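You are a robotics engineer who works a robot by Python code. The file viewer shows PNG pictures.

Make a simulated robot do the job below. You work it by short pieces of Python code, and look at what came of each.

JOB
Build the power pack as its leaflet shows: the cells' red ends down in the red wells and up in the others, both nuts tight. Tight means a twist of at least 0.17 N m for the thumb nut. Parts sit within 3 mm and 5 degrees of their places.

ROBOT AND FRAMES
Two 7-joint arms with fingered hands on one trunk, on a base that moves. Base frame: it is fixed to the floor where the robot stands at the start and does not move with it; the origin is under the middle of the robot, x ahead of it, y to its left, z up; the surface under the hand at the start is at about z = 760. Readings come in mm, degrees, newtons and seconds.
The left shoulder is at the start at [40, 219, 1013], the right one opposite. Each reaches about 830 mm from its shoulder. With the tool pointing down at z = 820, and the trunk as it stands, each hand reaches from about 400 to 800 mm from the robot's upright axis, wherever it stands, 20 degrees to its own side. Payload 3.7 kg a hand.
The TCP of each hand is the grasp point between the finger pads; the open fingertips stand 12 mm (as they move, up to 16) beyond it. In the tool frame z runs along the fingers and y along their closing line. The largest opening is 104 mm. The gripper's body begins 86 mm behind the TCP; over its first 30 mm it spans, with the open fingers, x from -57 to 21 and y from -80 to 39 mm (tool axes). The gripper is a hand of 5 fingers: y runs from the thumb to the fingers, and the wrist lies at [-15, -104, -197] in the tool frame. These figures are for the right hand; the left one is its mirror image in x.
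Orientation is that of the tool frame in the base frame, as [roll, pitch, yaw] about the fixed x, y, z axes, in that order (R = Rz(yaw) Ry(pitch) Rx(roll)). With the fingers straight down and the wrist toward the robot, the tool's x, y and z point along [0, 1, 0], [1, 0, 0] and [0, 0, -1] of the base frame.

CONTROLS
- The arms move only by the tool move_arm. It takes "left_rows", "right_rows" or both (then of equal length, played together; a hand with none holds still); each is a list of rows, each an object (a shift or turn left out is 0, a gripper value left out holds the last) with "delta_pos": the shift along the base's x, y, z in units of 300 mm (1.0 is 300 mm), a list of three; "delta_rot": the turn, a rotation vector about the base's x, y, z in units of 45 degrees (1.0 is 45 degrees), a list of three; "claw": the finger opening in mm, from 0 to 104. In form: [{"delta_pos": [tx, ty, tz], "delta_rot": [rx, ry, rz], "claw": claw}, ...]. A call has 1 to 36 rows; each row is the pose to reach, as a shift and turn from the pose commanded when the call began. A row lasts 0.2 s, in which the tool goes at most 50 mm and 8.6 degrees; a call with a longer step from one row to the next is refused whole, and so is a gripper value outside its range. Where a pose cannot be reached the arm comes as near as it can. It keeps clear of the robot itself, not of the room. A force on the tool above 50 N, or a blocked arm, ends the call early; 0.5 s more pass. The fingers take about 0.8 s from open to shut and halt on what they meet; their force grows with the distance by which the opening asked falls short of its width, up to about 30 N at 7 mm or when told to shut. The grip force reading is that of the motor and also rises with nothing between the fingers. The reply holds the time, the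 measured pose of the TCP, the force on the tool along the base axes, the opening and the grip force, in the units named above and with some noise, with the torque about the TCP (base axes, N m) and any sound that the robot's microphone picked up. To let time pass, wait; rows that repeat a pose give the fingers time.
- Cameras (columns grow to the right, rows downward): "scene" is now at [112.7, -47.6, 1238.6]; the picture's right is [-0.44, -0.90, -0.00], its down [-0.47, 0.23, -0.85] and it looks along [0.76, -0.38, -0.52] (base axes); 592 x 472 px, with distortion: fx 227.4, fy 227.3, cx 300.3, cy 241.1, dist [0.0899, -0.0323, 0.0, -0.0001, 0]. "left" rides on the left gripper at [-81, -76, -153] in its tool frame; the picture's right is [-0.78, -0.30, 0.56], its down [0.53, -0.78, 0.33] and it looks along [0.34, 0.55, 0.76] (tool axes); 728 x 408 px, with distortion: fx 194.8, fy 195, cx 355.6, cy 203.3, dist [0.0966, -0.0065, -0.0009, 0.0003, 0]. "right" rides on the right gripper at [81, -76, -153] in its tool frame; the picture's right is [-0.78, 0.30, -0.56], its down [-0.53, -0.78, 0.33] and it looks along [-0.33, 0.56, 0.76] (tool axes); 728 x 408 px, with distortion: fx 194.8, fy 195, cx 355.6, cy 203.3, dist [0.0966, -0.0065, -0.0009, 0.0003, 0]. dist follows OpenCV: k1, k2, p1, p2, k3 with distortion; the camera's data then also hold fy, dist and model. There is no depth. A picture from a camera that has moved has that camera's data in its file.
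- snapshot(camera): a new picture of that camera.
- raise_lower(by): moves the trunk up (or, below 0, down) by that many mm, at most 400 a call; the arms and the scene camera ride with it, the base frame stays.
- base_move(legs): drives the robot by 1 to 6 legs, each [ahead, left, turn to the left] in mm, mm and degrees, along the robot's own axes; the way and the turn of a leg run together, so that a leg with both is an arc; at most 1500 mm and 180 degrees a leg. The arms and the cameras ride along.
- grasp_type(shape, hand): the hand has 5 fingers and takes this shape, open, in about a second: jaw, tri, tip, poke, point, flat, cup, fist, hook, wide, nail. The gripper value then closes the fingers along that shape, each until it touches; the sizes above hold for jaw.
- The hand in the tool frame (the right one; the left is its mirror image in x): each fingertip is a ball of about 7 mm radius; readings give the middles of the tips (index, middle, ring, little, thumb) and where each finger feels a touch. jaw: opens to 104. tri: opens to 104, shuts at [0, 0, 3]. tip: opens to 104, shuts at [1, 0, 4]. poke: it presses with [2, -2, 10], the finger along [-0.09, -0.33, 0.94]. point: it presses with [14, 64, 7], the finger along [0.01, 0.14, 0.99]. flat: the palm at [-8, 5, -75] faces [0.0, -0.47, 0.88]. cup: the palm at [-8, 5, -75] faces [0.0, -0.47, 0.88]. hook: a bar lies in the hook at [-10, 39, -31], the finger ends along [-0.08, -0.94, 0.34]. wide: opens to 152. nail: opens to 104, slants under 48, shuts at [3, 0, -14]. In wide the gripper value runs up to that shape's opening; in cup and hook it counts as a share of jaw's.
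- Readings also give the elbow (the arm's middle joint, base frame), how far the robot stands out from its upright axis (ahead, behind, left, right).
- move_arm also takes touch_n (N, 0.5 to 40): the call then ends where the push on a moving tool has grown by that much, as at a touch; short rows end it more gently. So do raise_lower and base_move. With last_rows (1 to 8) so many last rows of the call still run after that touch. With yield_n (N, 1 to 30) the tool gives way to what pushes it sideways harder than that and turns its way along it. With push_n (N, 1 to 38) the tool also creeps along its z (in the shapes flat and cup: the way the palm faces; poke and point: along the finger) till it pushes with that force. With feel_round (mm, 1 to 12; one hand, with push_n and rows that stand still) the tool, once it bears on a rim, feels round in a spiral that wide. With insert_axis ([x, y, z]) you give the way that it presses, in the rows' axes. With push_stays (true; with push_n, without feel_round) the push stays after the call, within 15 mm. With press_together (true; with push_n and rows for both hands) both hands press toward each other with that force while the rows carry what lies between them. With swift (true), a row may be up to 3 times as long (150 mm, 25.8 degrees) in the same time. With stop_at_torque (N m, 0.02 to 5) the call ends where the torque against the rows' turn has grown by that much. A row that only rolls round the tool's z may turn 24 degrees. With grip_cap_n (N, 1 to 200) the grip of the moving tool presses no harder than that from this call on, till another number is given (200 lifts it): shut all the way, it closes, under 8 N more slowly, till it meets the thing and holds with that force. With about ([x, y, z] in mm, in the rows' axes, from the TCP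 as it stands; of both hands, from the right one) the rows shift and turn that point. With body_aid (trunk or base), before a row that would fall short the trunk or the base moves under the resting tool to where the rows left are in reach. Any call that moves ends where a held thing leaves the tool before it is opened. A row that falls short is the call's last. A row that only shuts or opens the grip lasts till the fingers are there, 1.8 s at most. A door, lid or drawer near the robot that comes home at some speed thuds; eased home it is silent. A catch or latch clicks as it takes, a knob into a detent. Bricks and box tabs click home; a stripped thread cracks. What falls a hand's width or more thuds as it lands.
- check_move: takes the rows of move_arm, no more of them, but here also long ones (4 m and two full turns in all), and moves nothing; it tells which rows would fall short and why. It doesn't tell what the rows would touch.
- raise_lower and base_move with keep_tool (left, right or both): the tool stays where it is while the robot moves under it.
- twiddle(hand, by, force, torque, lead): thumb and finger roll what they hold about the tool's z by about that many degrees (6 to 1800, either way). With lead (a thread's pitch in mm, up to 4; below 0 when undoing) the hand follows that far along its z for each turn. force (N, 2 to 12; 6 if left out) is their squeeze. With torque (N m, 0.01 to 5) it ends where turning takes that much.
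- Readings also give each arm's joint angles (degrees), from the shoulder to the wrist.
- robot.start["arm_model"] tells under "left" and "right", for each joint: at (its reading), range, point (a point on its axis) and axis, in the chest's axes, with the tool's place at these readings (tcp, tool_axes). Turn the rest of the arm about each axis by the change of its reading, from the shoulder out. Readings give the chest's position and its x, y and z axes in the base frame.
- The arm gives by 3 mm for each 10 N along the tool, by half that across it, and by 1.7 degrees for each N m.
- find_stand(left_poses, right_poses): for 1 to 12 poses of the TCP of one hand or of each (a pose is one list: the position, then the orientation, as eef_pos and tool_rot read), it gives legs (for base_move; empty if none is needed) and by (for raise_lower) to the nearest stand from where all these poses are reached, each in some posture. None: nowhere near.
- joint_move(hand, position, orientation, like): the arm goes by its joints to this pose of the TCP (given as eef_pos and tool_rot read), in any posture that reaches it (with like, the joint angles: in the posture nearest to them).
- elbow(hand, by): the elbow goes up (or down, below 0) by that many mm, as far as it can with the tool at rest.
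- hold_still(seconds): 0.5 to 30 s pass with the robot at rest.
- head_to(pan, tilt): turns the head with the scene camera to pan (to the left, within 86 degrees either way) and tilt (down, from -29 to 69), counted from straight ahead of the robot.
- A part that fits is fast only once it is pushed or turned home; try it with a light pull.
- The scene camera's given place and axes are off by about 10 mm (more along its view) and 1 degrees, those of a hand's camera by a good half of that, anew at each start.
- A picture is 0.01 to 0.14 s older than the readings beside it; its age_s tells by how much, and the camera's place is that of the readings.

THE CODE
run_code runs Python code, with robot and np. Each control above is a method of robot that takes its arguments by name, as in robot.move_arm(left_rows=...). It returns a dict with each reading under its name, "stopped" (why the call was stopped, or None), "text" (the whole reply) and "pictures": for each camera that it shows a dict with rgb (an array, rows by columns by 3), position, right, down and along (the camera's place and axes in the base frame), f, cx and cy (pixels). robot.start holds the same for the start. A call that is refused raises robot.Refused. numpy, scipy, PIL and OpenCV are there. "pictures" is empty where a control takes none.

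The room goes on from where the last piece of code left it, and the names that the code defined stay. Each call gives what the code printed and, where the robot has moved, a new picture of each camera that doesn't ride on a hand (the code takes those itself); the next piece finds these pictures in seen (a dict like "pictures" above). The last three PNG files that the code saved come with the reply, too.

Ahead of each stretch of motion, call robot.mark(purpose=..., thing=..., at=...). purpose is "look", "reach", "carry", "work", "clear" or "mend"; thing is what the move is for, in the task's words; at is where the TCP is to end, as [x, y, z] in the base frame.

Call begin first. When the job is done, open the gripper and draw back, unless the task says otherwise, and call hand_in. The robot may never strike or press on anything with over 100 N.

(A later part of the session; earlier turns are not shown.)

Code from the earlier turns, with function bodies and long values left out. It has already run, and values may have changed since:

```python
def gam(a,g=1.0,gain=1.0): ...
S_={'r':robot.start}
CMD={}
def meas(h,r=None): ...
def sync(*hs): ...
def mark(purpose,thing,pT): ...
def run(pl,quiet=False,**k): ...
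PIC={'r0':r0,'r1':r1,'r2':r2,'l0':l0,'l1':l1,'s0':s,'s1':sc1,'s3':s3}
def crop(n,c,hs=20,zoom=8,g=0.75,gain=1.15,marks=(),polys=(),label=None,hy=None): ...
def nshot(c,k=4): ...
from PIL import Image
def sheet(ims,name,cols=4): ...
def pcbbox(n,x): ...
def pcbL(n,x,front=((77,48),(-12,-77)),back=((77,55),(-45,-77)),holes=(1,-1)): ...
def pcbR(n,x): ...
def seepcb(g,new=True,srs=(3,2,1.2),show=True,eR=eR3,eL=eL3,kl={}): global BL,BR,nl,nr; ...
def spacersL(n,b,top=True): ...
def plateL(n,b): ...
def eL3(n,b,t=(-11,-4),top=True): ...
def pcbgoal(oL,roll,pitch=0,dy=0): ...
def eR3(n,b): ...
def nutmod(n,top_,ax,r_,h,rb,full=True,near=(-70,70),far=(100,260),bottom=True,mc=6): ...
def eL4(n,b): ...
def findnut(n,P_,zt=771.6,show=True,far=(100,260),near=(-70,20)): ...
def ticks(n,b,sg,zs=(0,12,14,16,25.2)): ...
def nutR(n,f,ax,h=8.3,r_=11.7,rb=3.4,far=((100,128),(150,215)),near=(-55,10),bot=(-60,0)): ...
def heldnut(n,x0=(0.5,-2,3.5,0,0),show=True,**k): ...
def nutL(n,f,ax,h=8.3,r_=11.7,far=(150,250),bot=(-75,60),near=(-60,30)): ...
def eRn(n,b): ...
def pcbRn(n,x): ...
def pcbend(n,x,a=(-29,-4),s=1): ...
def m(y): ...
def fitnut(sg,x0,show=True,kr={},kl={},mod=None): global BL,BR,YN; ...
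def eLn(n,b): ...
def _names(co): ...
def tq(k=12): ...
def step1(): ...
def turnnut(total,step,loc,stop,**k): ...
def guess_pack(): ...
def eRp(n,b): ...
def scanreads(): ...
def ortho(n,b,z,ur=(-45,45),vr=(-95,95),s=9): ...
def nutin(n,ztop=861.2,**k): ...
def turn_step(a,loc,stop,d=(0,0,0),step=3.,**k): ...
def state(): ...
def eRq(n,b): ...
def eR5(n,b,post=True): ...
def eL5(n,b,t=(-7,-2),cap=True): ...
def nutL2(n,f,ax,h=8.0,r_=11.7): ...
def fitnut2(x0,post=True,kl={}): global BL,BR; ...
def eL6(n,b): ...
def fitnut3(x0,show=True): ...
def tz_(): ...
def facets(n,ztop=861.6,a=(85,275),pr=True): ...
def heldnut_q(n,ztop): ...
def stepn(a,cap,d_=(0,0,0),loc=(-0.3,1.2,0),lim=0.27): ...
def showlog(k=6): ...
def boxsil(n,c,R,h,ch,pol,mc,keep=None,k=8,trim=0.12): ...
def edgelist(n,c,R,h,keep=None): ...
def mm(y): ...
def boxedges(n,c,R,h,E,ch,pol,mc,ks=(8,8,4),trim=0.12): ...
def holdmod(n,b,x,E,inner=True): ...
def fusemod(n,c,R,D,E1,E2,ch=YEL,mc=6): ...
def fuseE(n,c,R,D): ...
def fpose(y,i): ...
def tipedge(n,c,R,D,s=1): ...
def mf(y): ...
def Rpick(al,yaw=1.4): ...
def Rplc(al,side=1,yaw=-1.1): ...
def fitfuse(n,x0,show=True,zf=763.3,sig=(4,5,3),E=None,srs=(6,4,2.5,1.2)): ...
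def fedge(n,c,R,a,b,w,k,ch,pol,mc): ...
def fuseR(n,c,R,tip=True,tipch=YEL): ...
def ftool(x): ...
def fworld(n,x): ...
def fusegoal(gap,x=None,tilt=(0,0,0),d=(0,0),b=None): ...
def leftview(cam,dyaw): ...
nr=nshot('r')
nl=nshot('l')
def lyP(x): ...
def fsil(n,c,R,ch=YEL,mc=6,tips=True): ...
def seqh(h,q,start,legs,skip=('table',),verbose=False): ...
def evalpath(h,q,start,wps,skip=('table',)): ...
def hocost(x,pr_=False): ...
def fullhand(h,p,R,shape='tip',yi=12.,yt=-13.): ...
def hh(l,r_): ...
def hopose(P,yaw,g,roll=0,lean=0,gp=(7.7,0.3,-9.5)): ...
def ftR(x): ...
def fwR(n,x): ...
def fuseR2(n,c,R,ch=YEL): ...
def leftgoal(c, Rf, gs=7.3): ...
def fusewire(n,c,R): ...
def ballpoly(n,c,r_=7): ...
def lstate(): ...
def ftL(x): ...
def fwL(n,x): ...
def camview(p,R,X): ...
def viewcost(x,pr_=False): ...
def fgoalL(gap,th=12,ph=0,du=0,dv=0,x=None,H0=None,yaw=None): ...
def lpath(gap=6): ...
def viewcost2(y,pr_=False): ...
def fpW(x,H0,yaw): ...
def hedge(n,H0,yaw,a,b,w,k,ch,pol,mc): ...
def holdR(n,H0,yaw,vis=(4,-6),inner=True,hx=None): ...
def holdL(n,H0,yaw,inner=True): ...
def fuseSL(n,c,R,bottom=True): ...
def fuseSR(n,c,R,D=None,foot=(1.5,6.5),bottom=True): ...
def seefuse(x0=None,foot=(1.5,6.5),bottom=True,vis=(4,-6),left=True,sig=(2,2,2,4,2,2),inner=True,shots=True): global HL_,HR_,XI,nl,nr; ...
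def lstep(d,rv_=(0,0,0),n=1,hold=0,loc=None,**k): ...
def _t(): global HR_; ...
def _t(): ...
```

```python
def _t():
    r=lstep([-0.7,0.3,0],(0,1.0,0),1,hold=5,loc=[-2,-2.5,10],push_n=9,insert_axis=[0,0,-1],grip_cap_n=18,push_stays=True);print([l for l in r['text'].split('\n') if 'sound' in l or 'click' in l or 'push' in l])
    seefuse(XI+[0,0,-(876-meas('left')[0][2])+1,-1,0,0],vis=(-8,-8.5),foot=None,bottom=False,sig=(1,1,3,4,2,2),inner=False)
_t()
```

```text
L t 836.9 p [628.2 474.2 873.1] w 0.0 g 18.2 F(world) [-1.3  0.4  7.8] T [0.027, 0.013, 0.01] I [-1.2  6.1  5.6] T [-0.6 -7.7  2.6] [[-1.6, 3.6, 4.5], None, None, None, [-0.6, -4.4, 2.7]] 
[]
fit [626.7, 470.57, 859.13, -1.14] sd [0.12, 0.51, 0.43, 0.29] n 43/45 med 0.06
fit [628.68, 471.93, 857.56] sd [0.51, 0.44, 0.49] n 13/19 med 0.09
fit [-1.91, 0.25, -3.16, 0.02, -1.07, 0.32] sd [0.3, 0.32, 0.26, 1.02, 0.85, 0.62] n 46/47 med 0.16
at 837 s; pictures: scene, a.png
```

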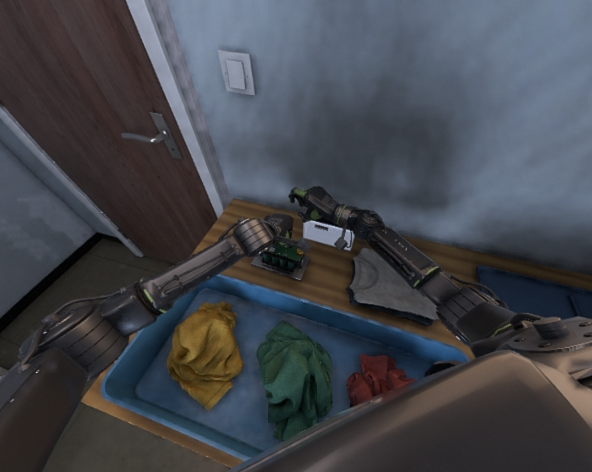

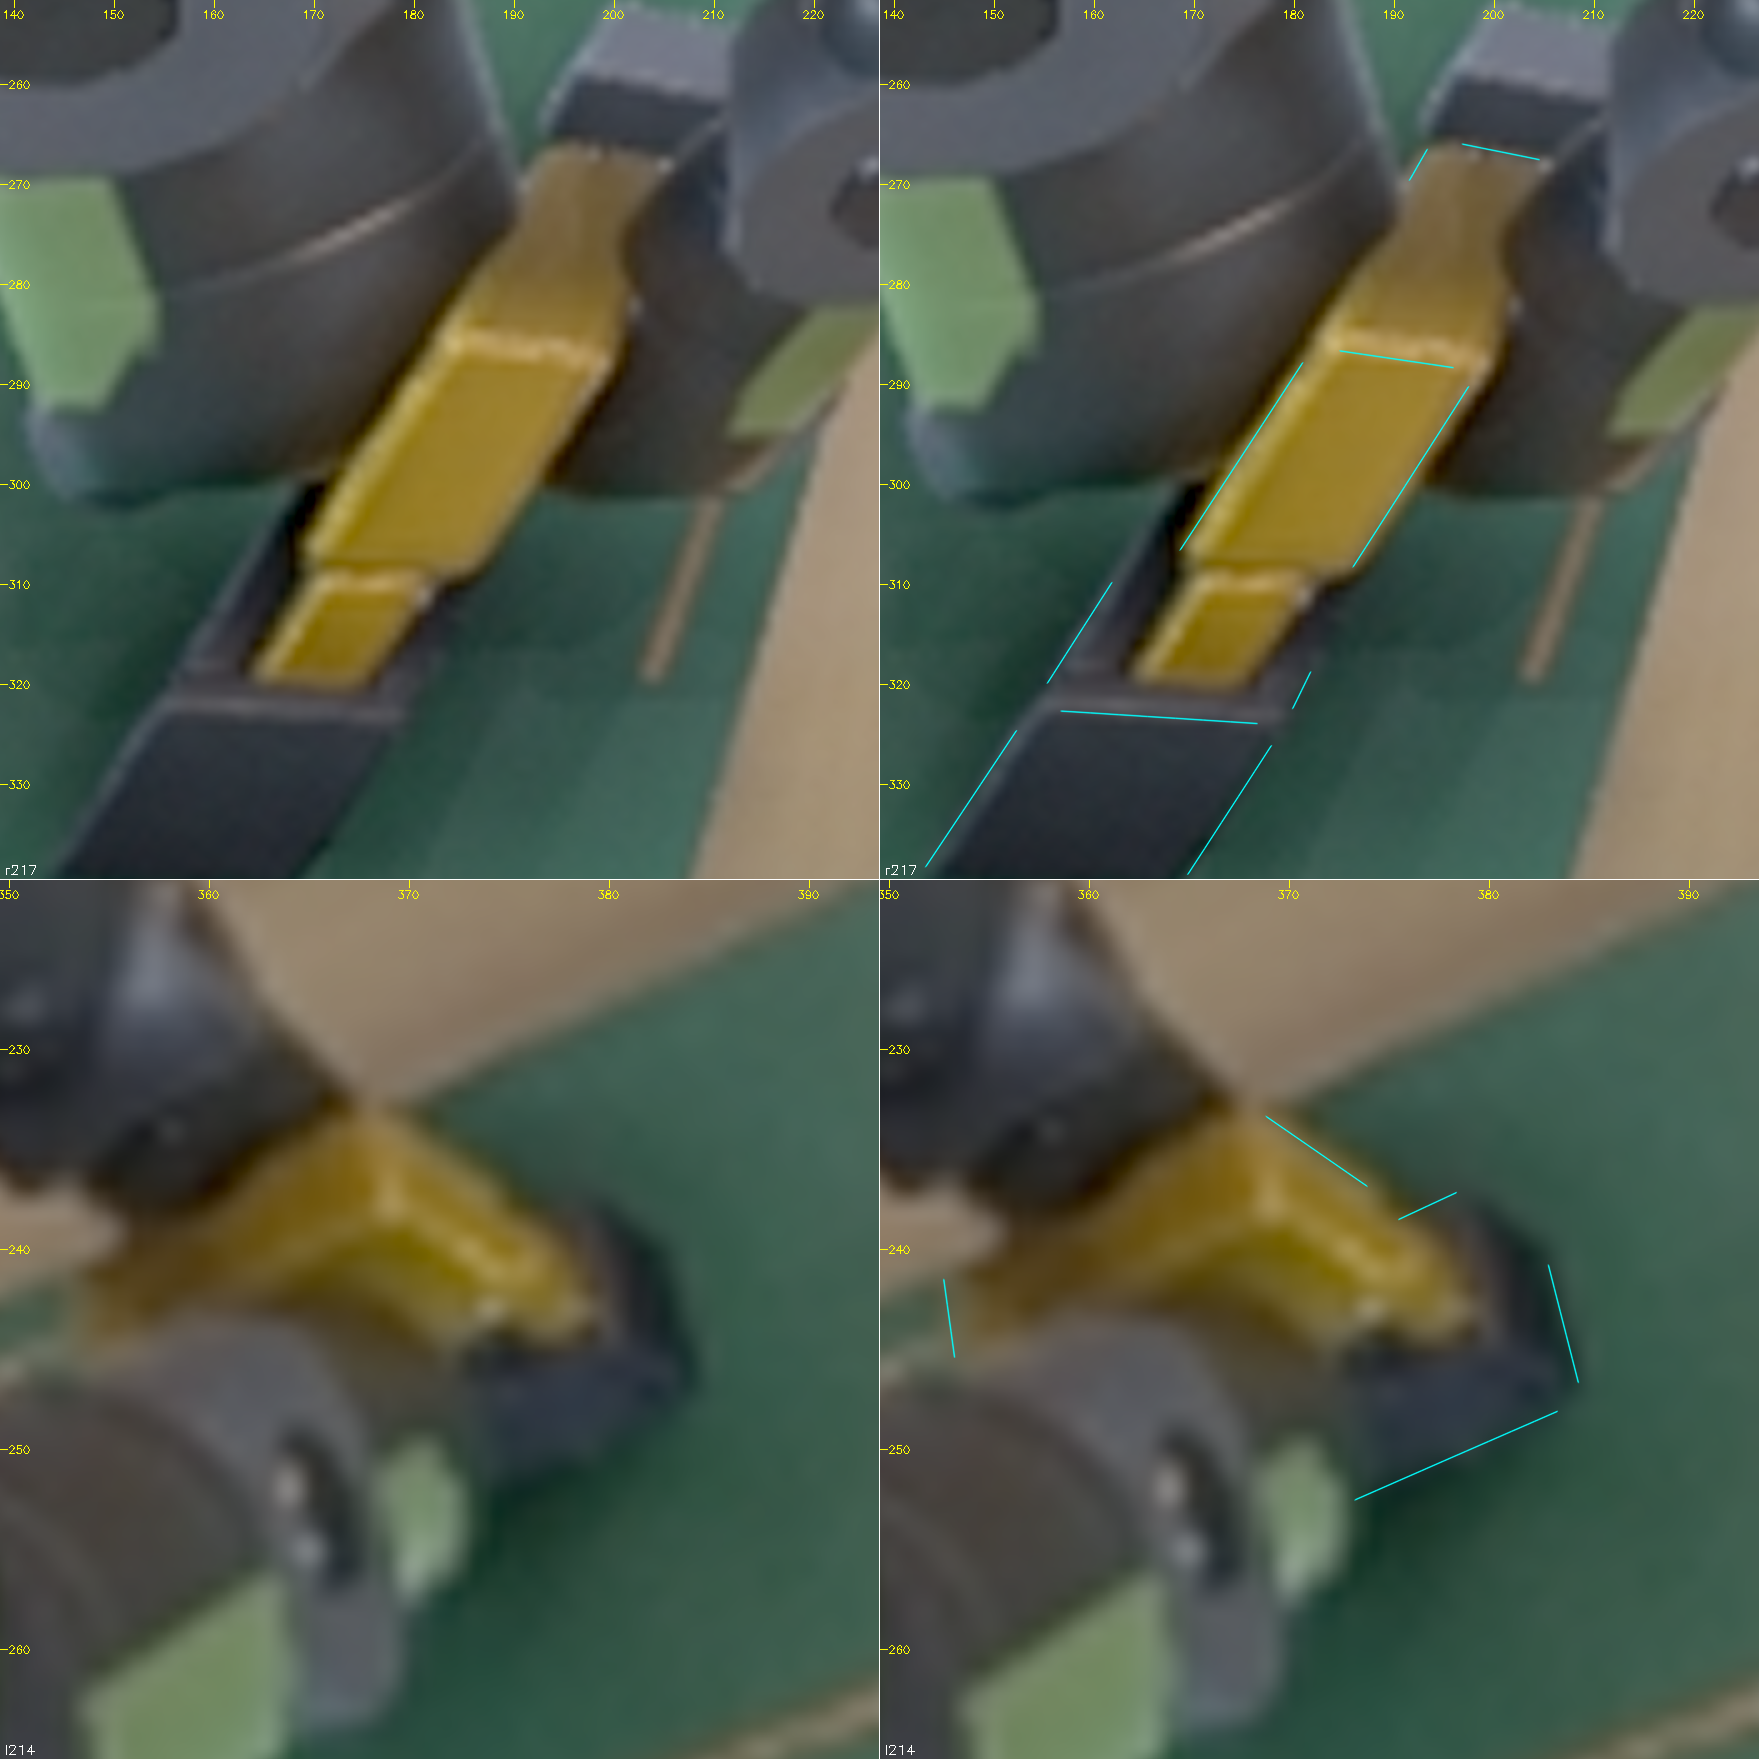

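```python
def _t():
    z0=meas('left')[0][2]
    r=lstep([-0.3,0,0],(0,0,0),1,hold=5,loc=[-2,-2.5,10],push_n=12,insert_axis=[0,0,-1],grip_cap_n=20,push_stays=True);print([l for l in r['text'].split('\n') if 'sound' in l or 'click' in l or 'push' in l])
    seefuse(XI+[0,0,-(z0-meas('left')[0][2])+.7,0,0,0],vis=(-8,-8.5),foot=None,bottom=False,sig=(1,1,3,4,2,2),inner=False)
_t()
```

```text
L t 838.5 p [630.  470.7 866.5] w 0.0 g 19.6 F(world) [ 1.3 -1.9  7.3] T [0.159, 0.062, 0.17] I [-1.4  3.3  3.3] T [ 4.7 -3.1 -0.1] [[-2.5, 2.5, 3.3], None, None, None, [4.7, -2.0, 1.1]] 
[]
fit [627.75, 470.21, 858.84, -1.11] sd [0.12, 0.51, 0.44, 0.3] n 39/45 med 0.1
fit [630.33, 470.75, 857.61] sd [0.51, 0.45, 0.49] n 15/19 med 0.09
fit [-2.83, -0.66, -5.19, -0.85, 2.46, -1.03] sd [0.38, 0.39, 0.35, 0.99, 1.1, 1.83] n 34/47 med 0.15
at 839 s; pictures: scene, a.png
```

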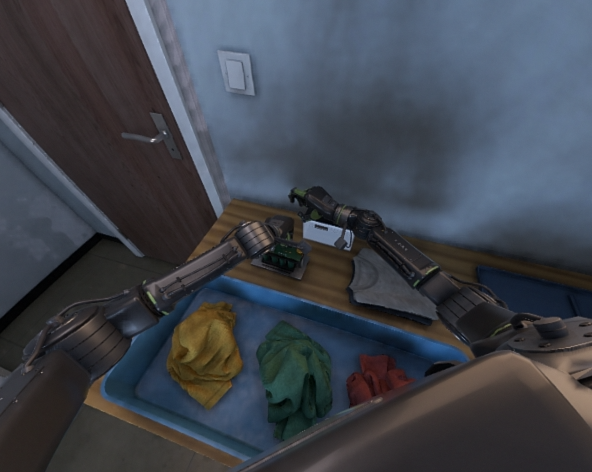

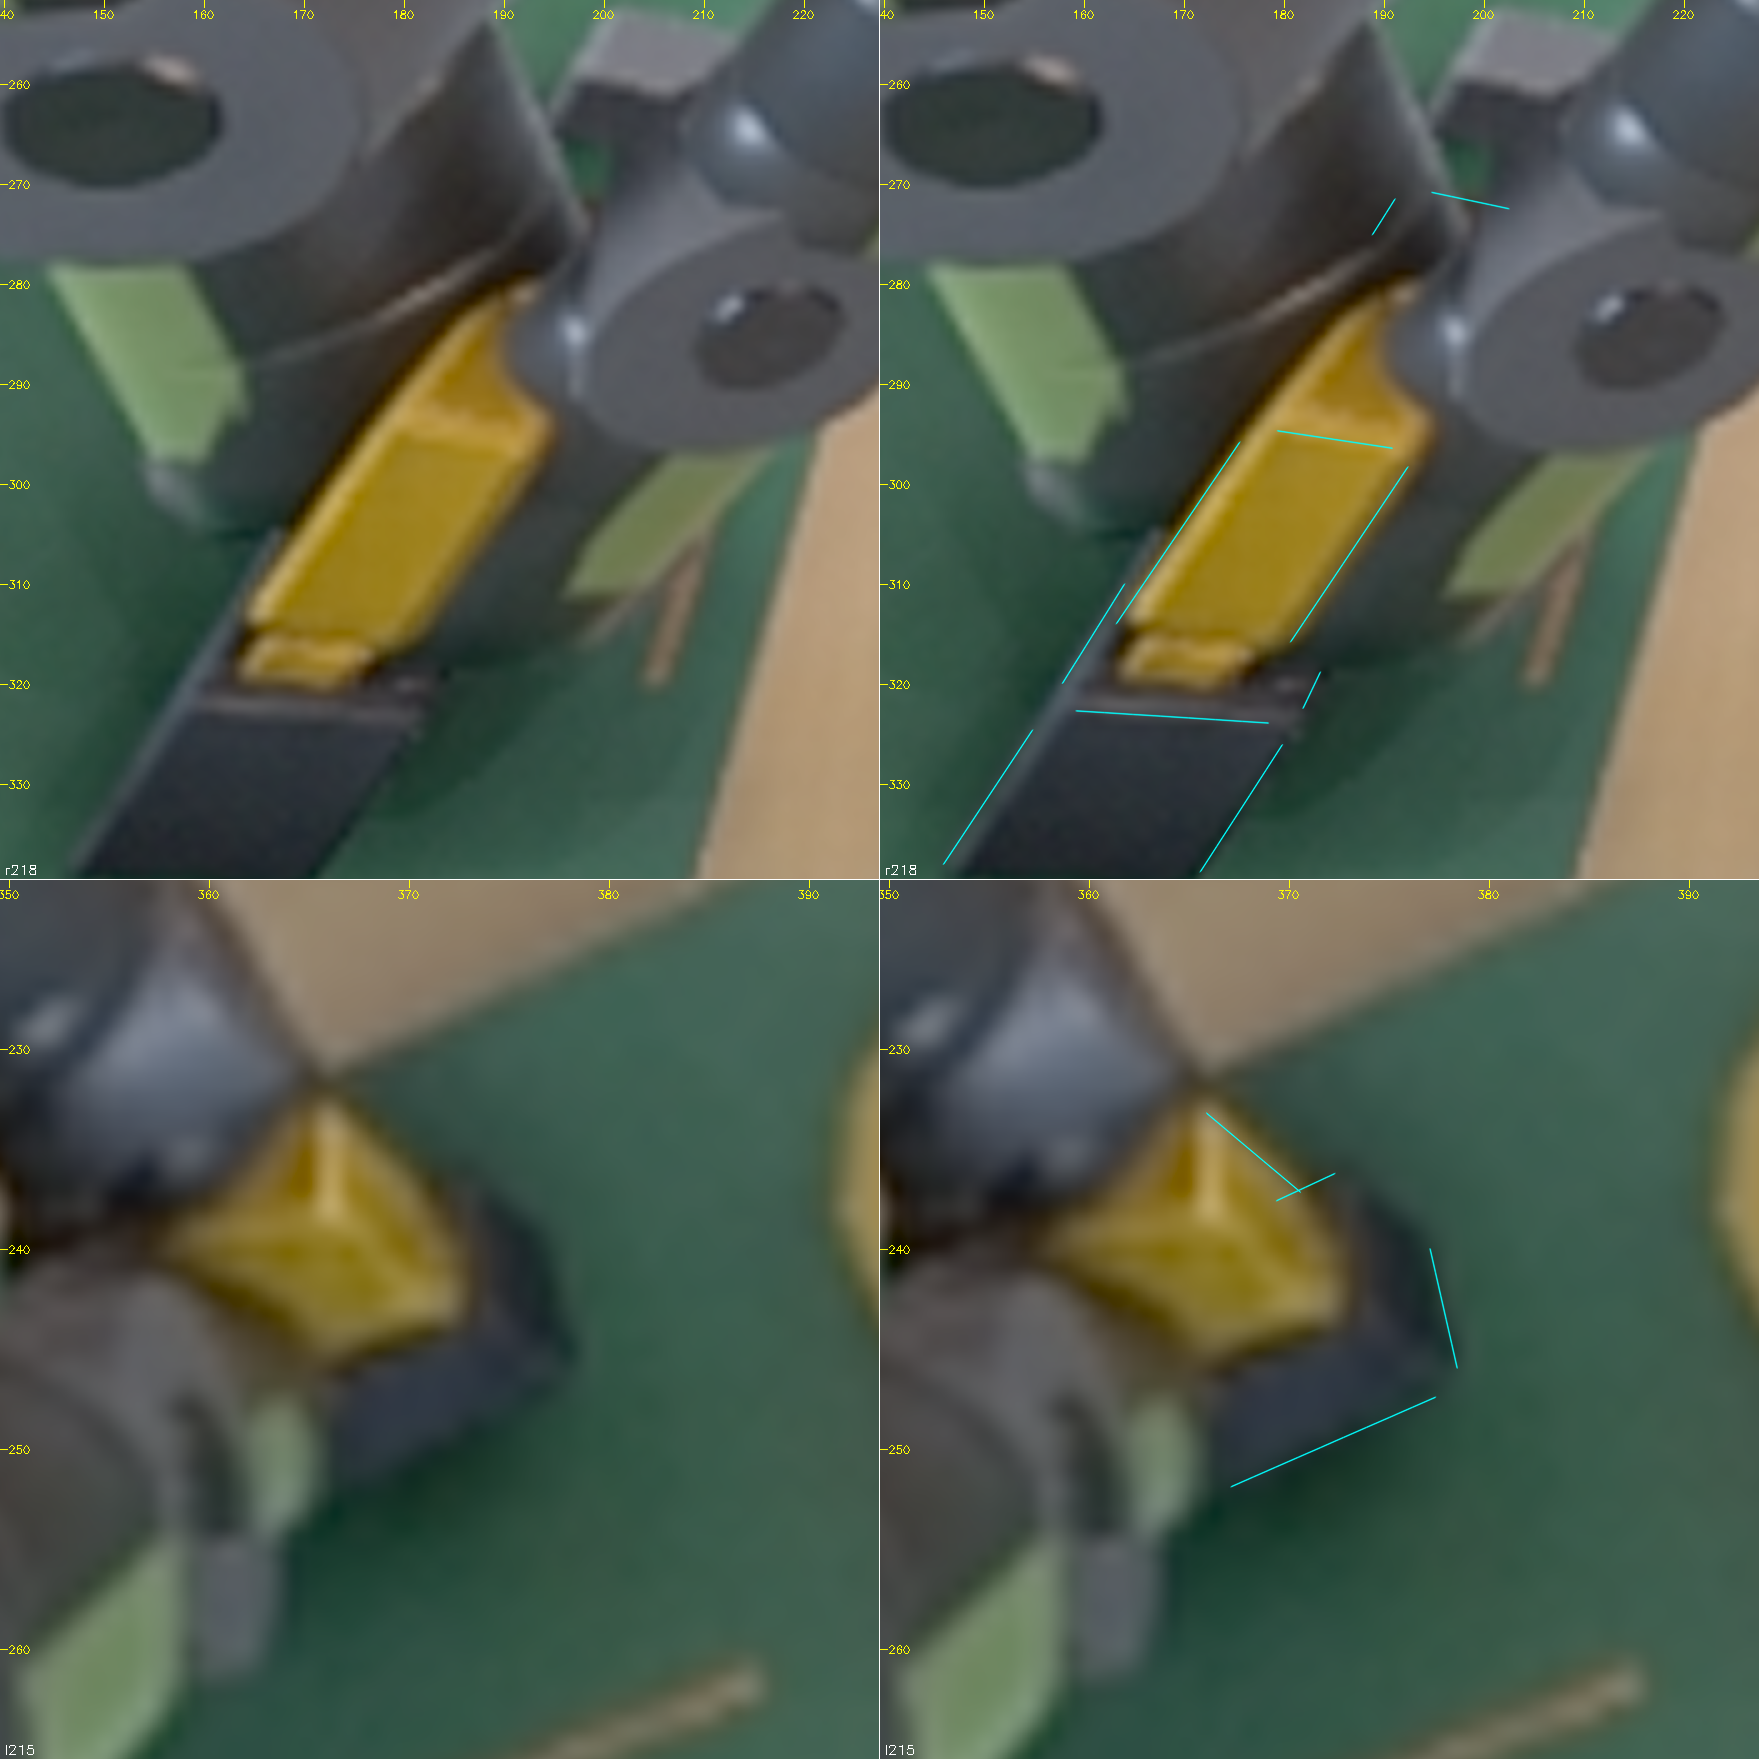

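```python
def _t():
    global nr,nl
    sync('left');p,R=CMD['left']
    r=run({'left':[(p+[-0.5,1,1.5],R,16.)]*2},quiet=True,grip_cap_n=8);lstate()
    nr=nshot('r',2);nl=nshot('l',2)
    sheet([crop(nr,(176,300),44,10,g=.6,gain=1.3),crop(nl,(368,240),22,20,g=.6,gain=1.3)],'a.png',2)
_t()
```

```text
L t 842.5 p [628.  477.2 858.7] w 19.8 g 2.4 F(world) [-1.2 -0.3 14.5] T [0.04, 0.129, 0.06] I [-0.9 15.7  3.7] T [  2.4 -13.1   2.1] [[-1.2, 21.0, 7.0], None, None, None, [3.1, -14.0, 5.8]]
at 843 s; pictures: scene, a.png
```

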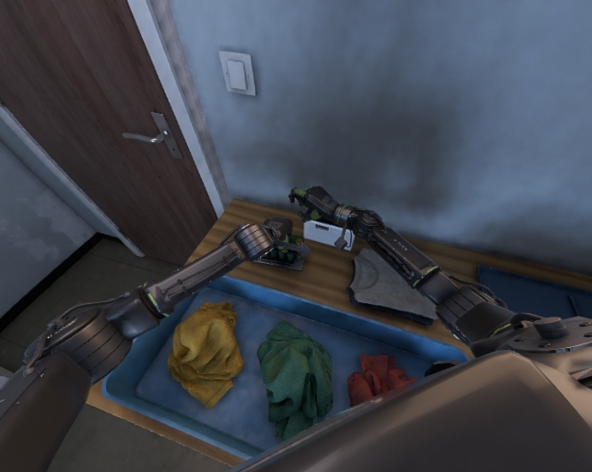

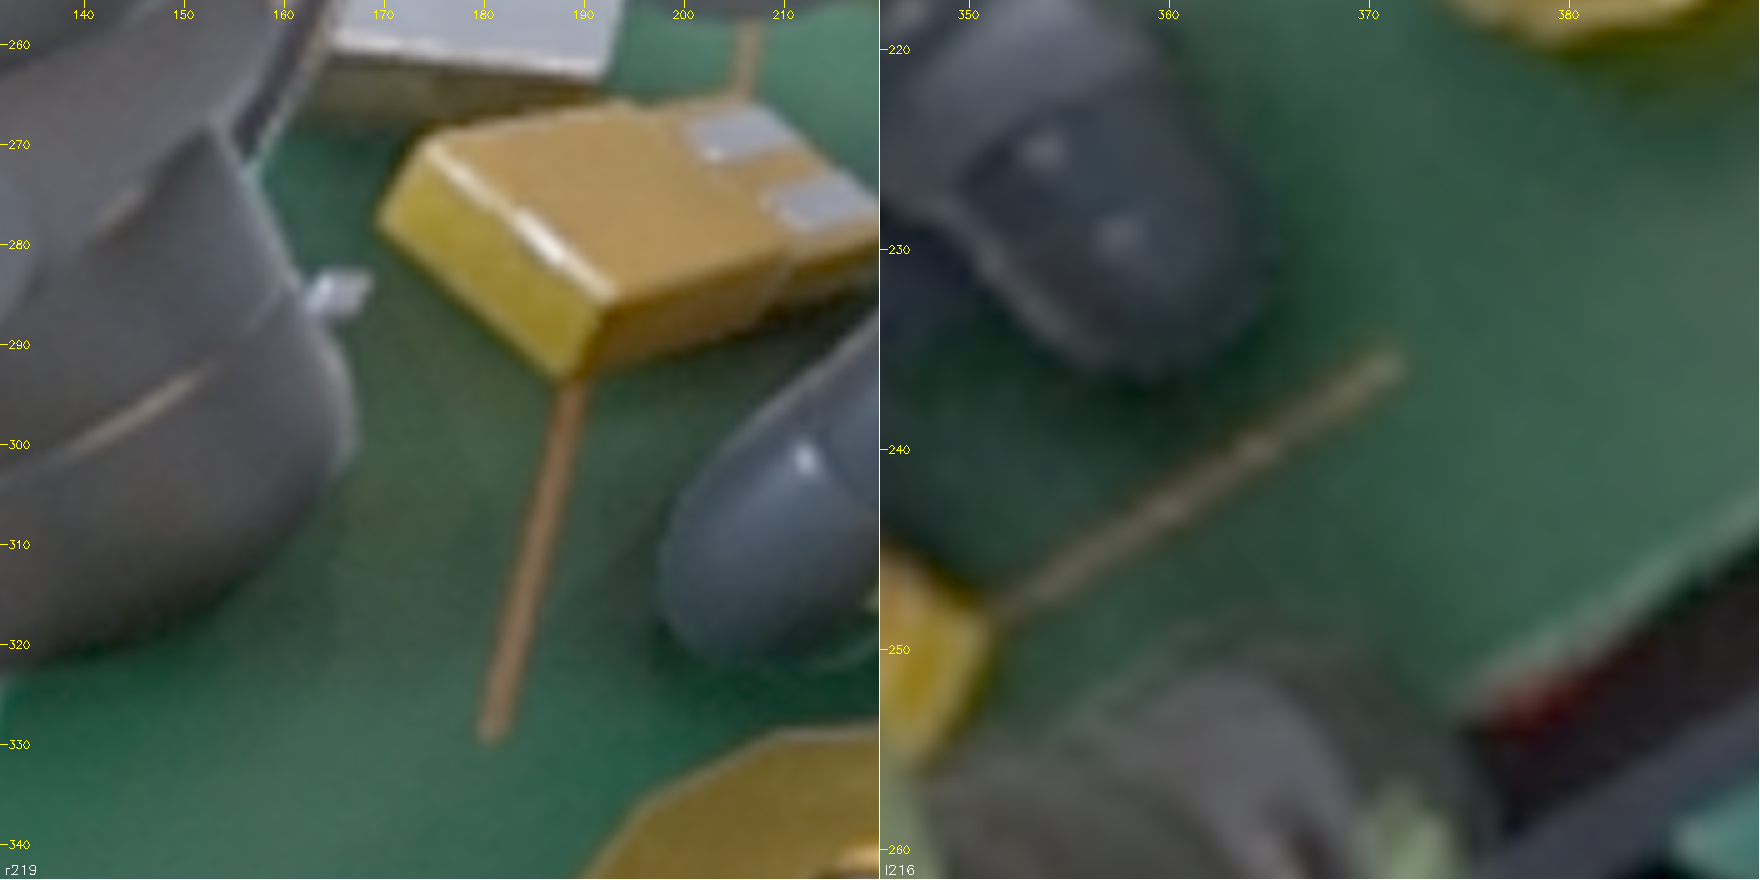

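```python
def big(n,name,s=2,g=.75,gain=1.15):
    a=gam(np.asarray(PIC[n]['rgb'],np.float32),g,gain).astype(np.uint8);Image.fromarray(a).resize((int(a.shape[1]*s),int(a.shape[0]*s)),Image.LANCZOS).save(name)
nr=nshot('r',3);nl=nshot('l',3);ns=nshot('s',3);big(nr,'a.png',2.5);big(nl,'b.png',2.5);sheet([crop(ns,(280,255),50,10)],'c.png',1);print(S_['r']['text'])
```

```text
time_s: 842.5
left_eef_pos: [770.3, 169.8, 858.7]
left_tool_rot: [169.4, 2.1, 68.6]
left_force: [-1.2, 0.2, 14.5]
left_ft_torque: [0.09, 0.1, 0.06]
left_width: 19.8
left_grasp_force: 2.4
left_shape: tip
left_fingertips: [[-0.9, 15.7, 3.7], [7.6, -3.5, -48.3], [24.7, -7.1, -54.9], [35.7, -8.3, -60.6], [2.4, -13.1, 2.1]]
left_touch: [[-1.2, 21.0, 7.0], -, -, -, [3.1, -14.0, 5.8]]
left_joint angles: [54.5, 4.3, -78.4, 79.3, 23.5, -52.0, 45.9]
left_elbow: [472.0, 475.7, 1041.6]
right_eef_pos: [861.7, 141.6, 919.9]
right_tool_rot: [124.8, -4.0, 144.4]
right_force: [0.5, 0.2, 0.6]
right_ft_torque: [0.0, -0.01, 0.01]
right_width: 32.1
right_grasp_force: 0.0
right_shape: nail
right_fingertips: [[2.7, 22.6, -14.0], [-9.0, -4.2, -48.3], [-24.9, -6.8, -55.1], [-37.3, -7.7, -62.6], [2.0, -24.4, -14.7]]
right_joint angles: [18.2, 34.2, -20.3, 79.2, -44.0, 29.4, 85.5]
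right_elbow: [477.5, -161.5, 975.3]
left joints allow a turn about the tool's z of: [30.0, -60.0]
trunk travel left (down, up): [-459.0, 12.0]
robot x, y, heading: [237.4, 181.0, 15.3]
stands out: [615.0, 300.0, 288.0, 464.0]
chest position: [237.6, 178.9, 1222.1]
chest axes: [[0.9654, 0.2608, 0.0], [-0.2608, 0.9654, 0.0002], [0.0001, -0.0002, 1.0]]
head pan, tilt: [-22.0, 51.9]
at 847 s; pictures: a.png, b.png, c.png
```

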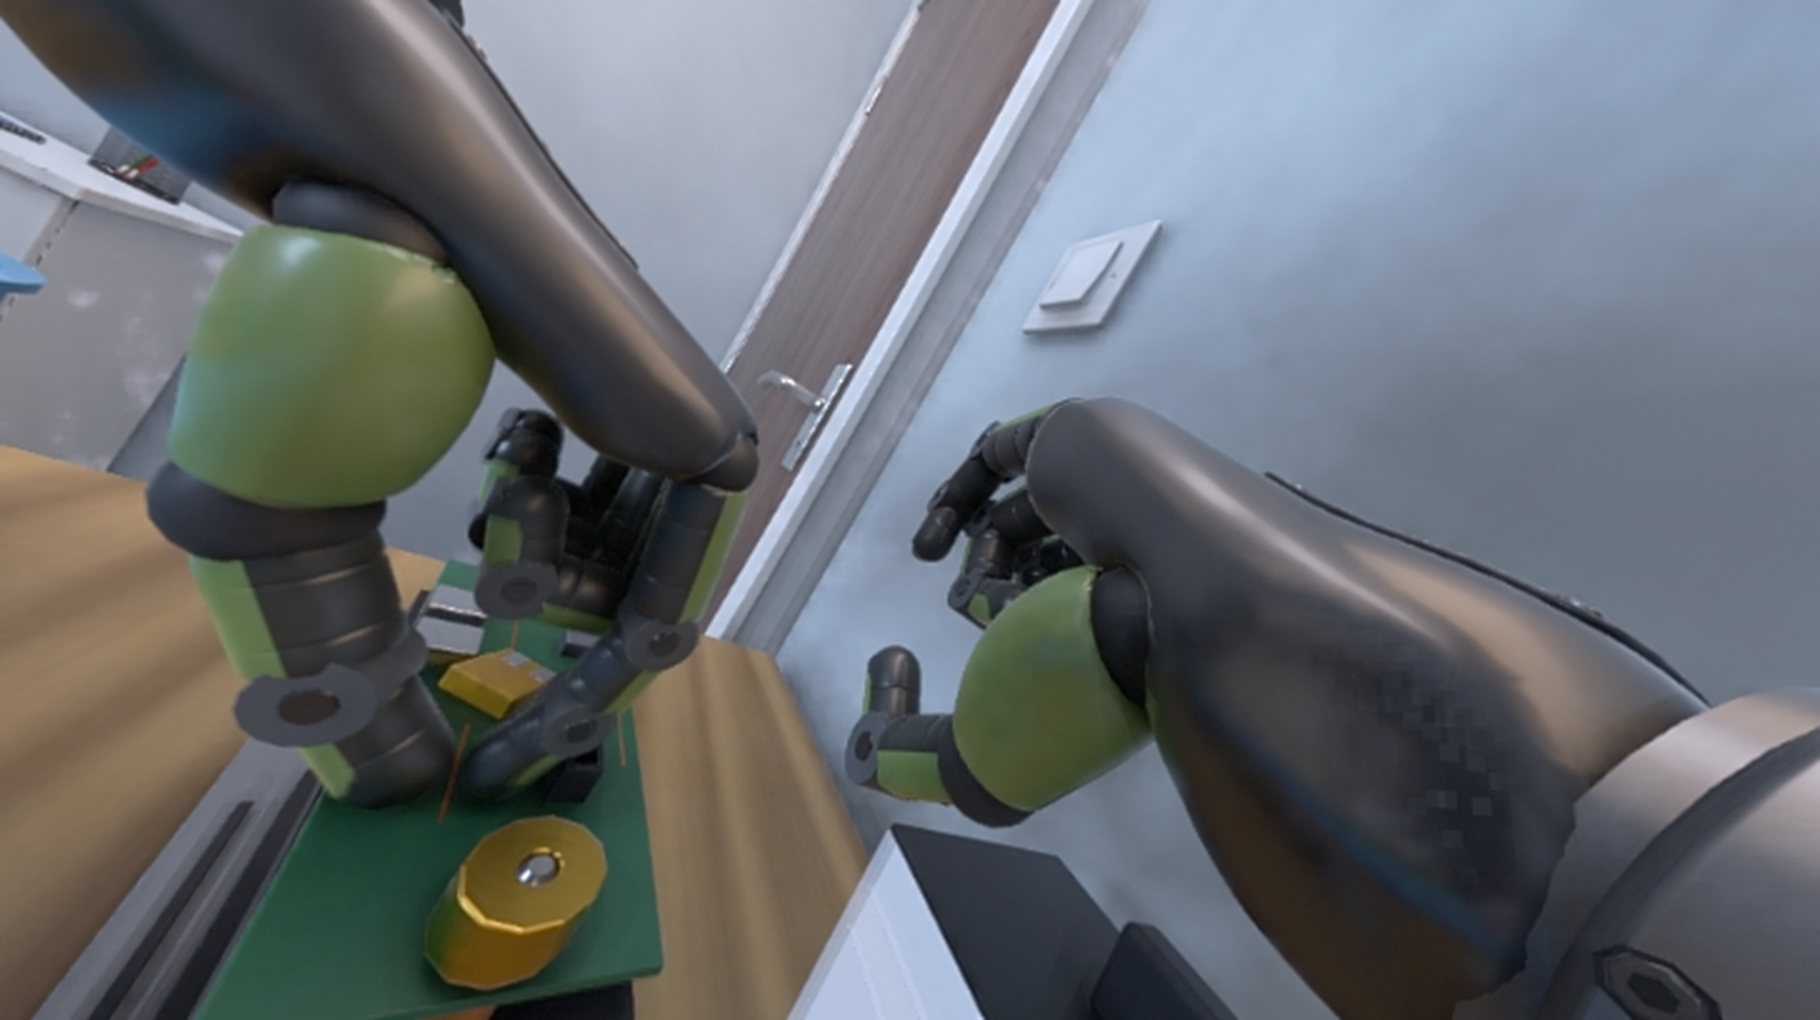

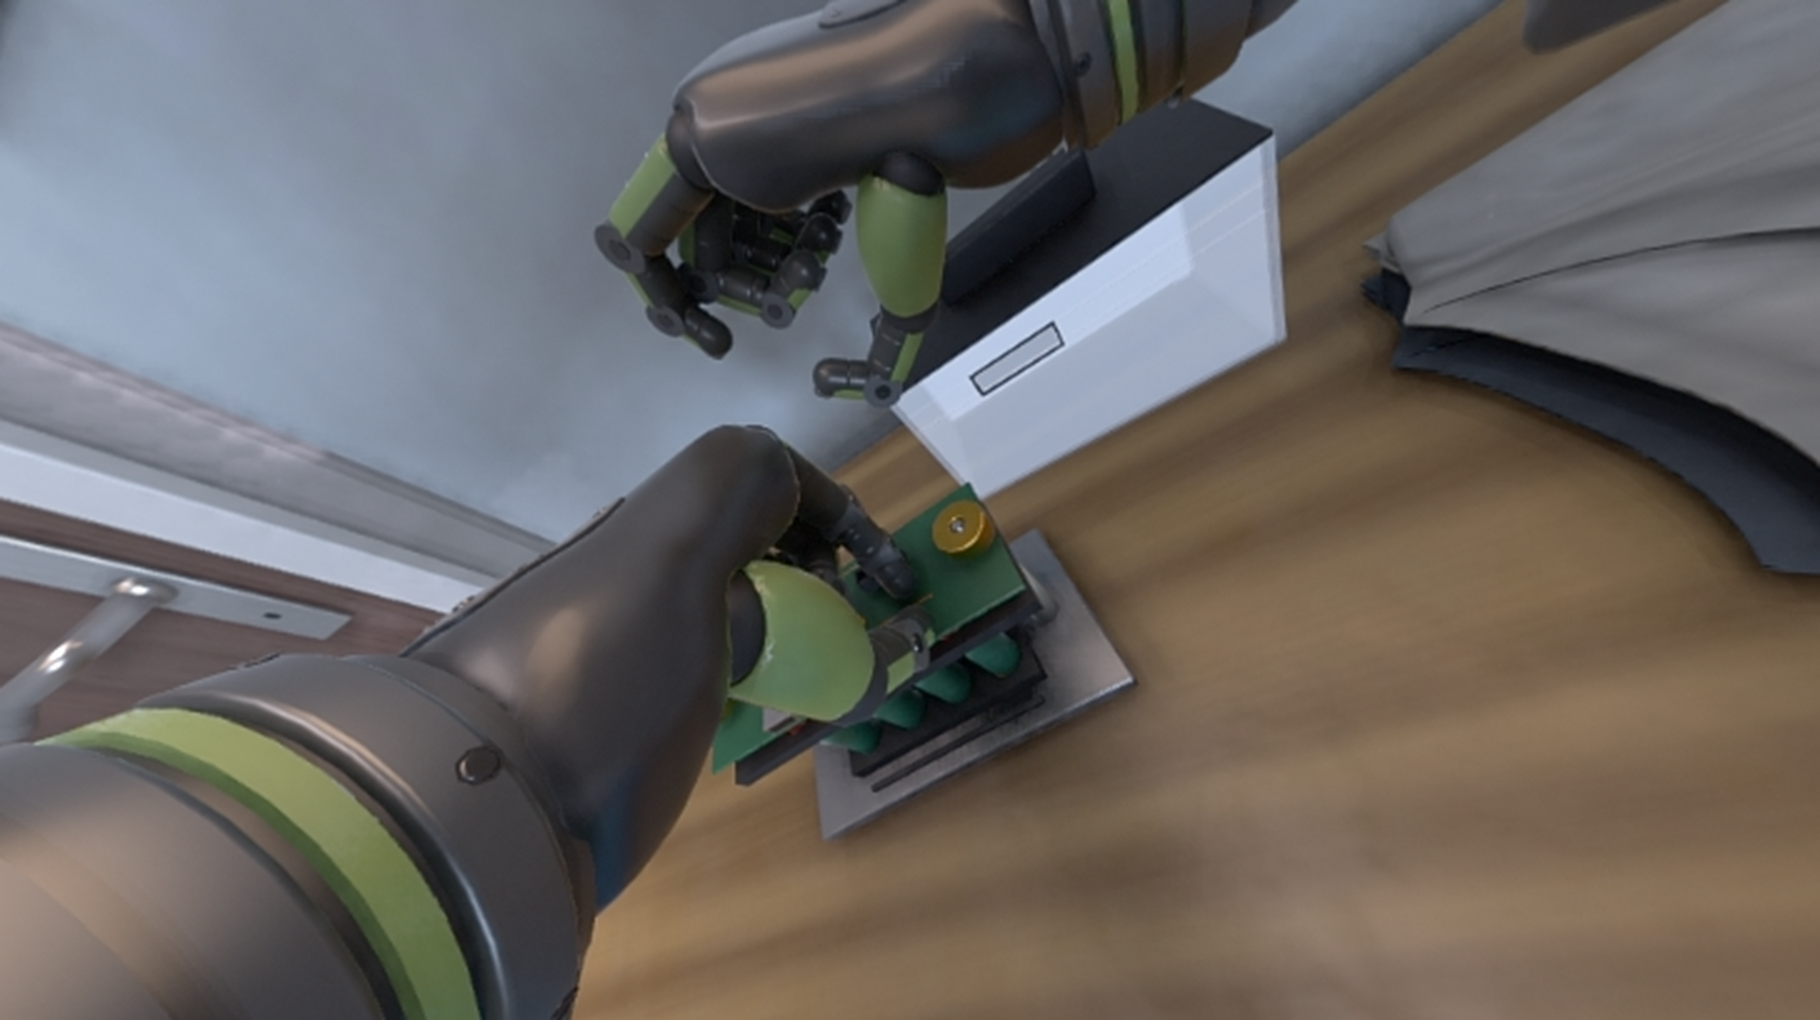

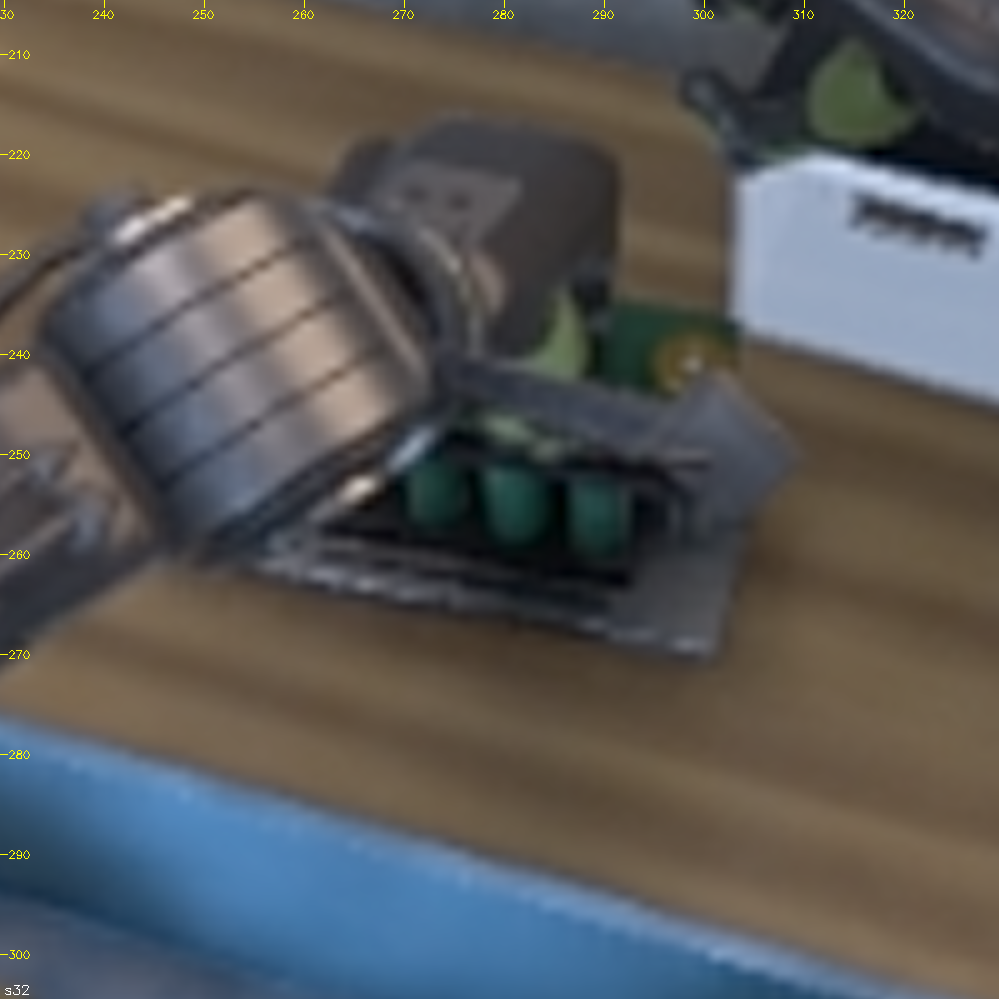

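```python
def _t():
    global nr,nl
    sync('left');p,R=CMD['left'];mark('mend','fuse',p+[-5,0,60])
    r=run({'left':[(p+[-1,0,8],R,12.),(p+[-2,0,25],R,12.),(p+[-4,0,48],R,16.),(p+[-5,0,60],R,16.)]},quiet=True);lstate()
    nr=nshot('r',4);nl=nshot('l',4);big(nr,'a.png',2.5);big(nl,'b.png',2.5)
_t()
```

```text
L t 848.1 p [622.8 475.9 908.8] w 14.7 g 0.0 F(world) [-0.2 -0.4  0.2] T [0.0, 0.0, 0.0] I [-0.3 15.6  4.2] T [  0.4 -15.    3.6] None
at 848 s; pictures: scene, a.png, b.png
```

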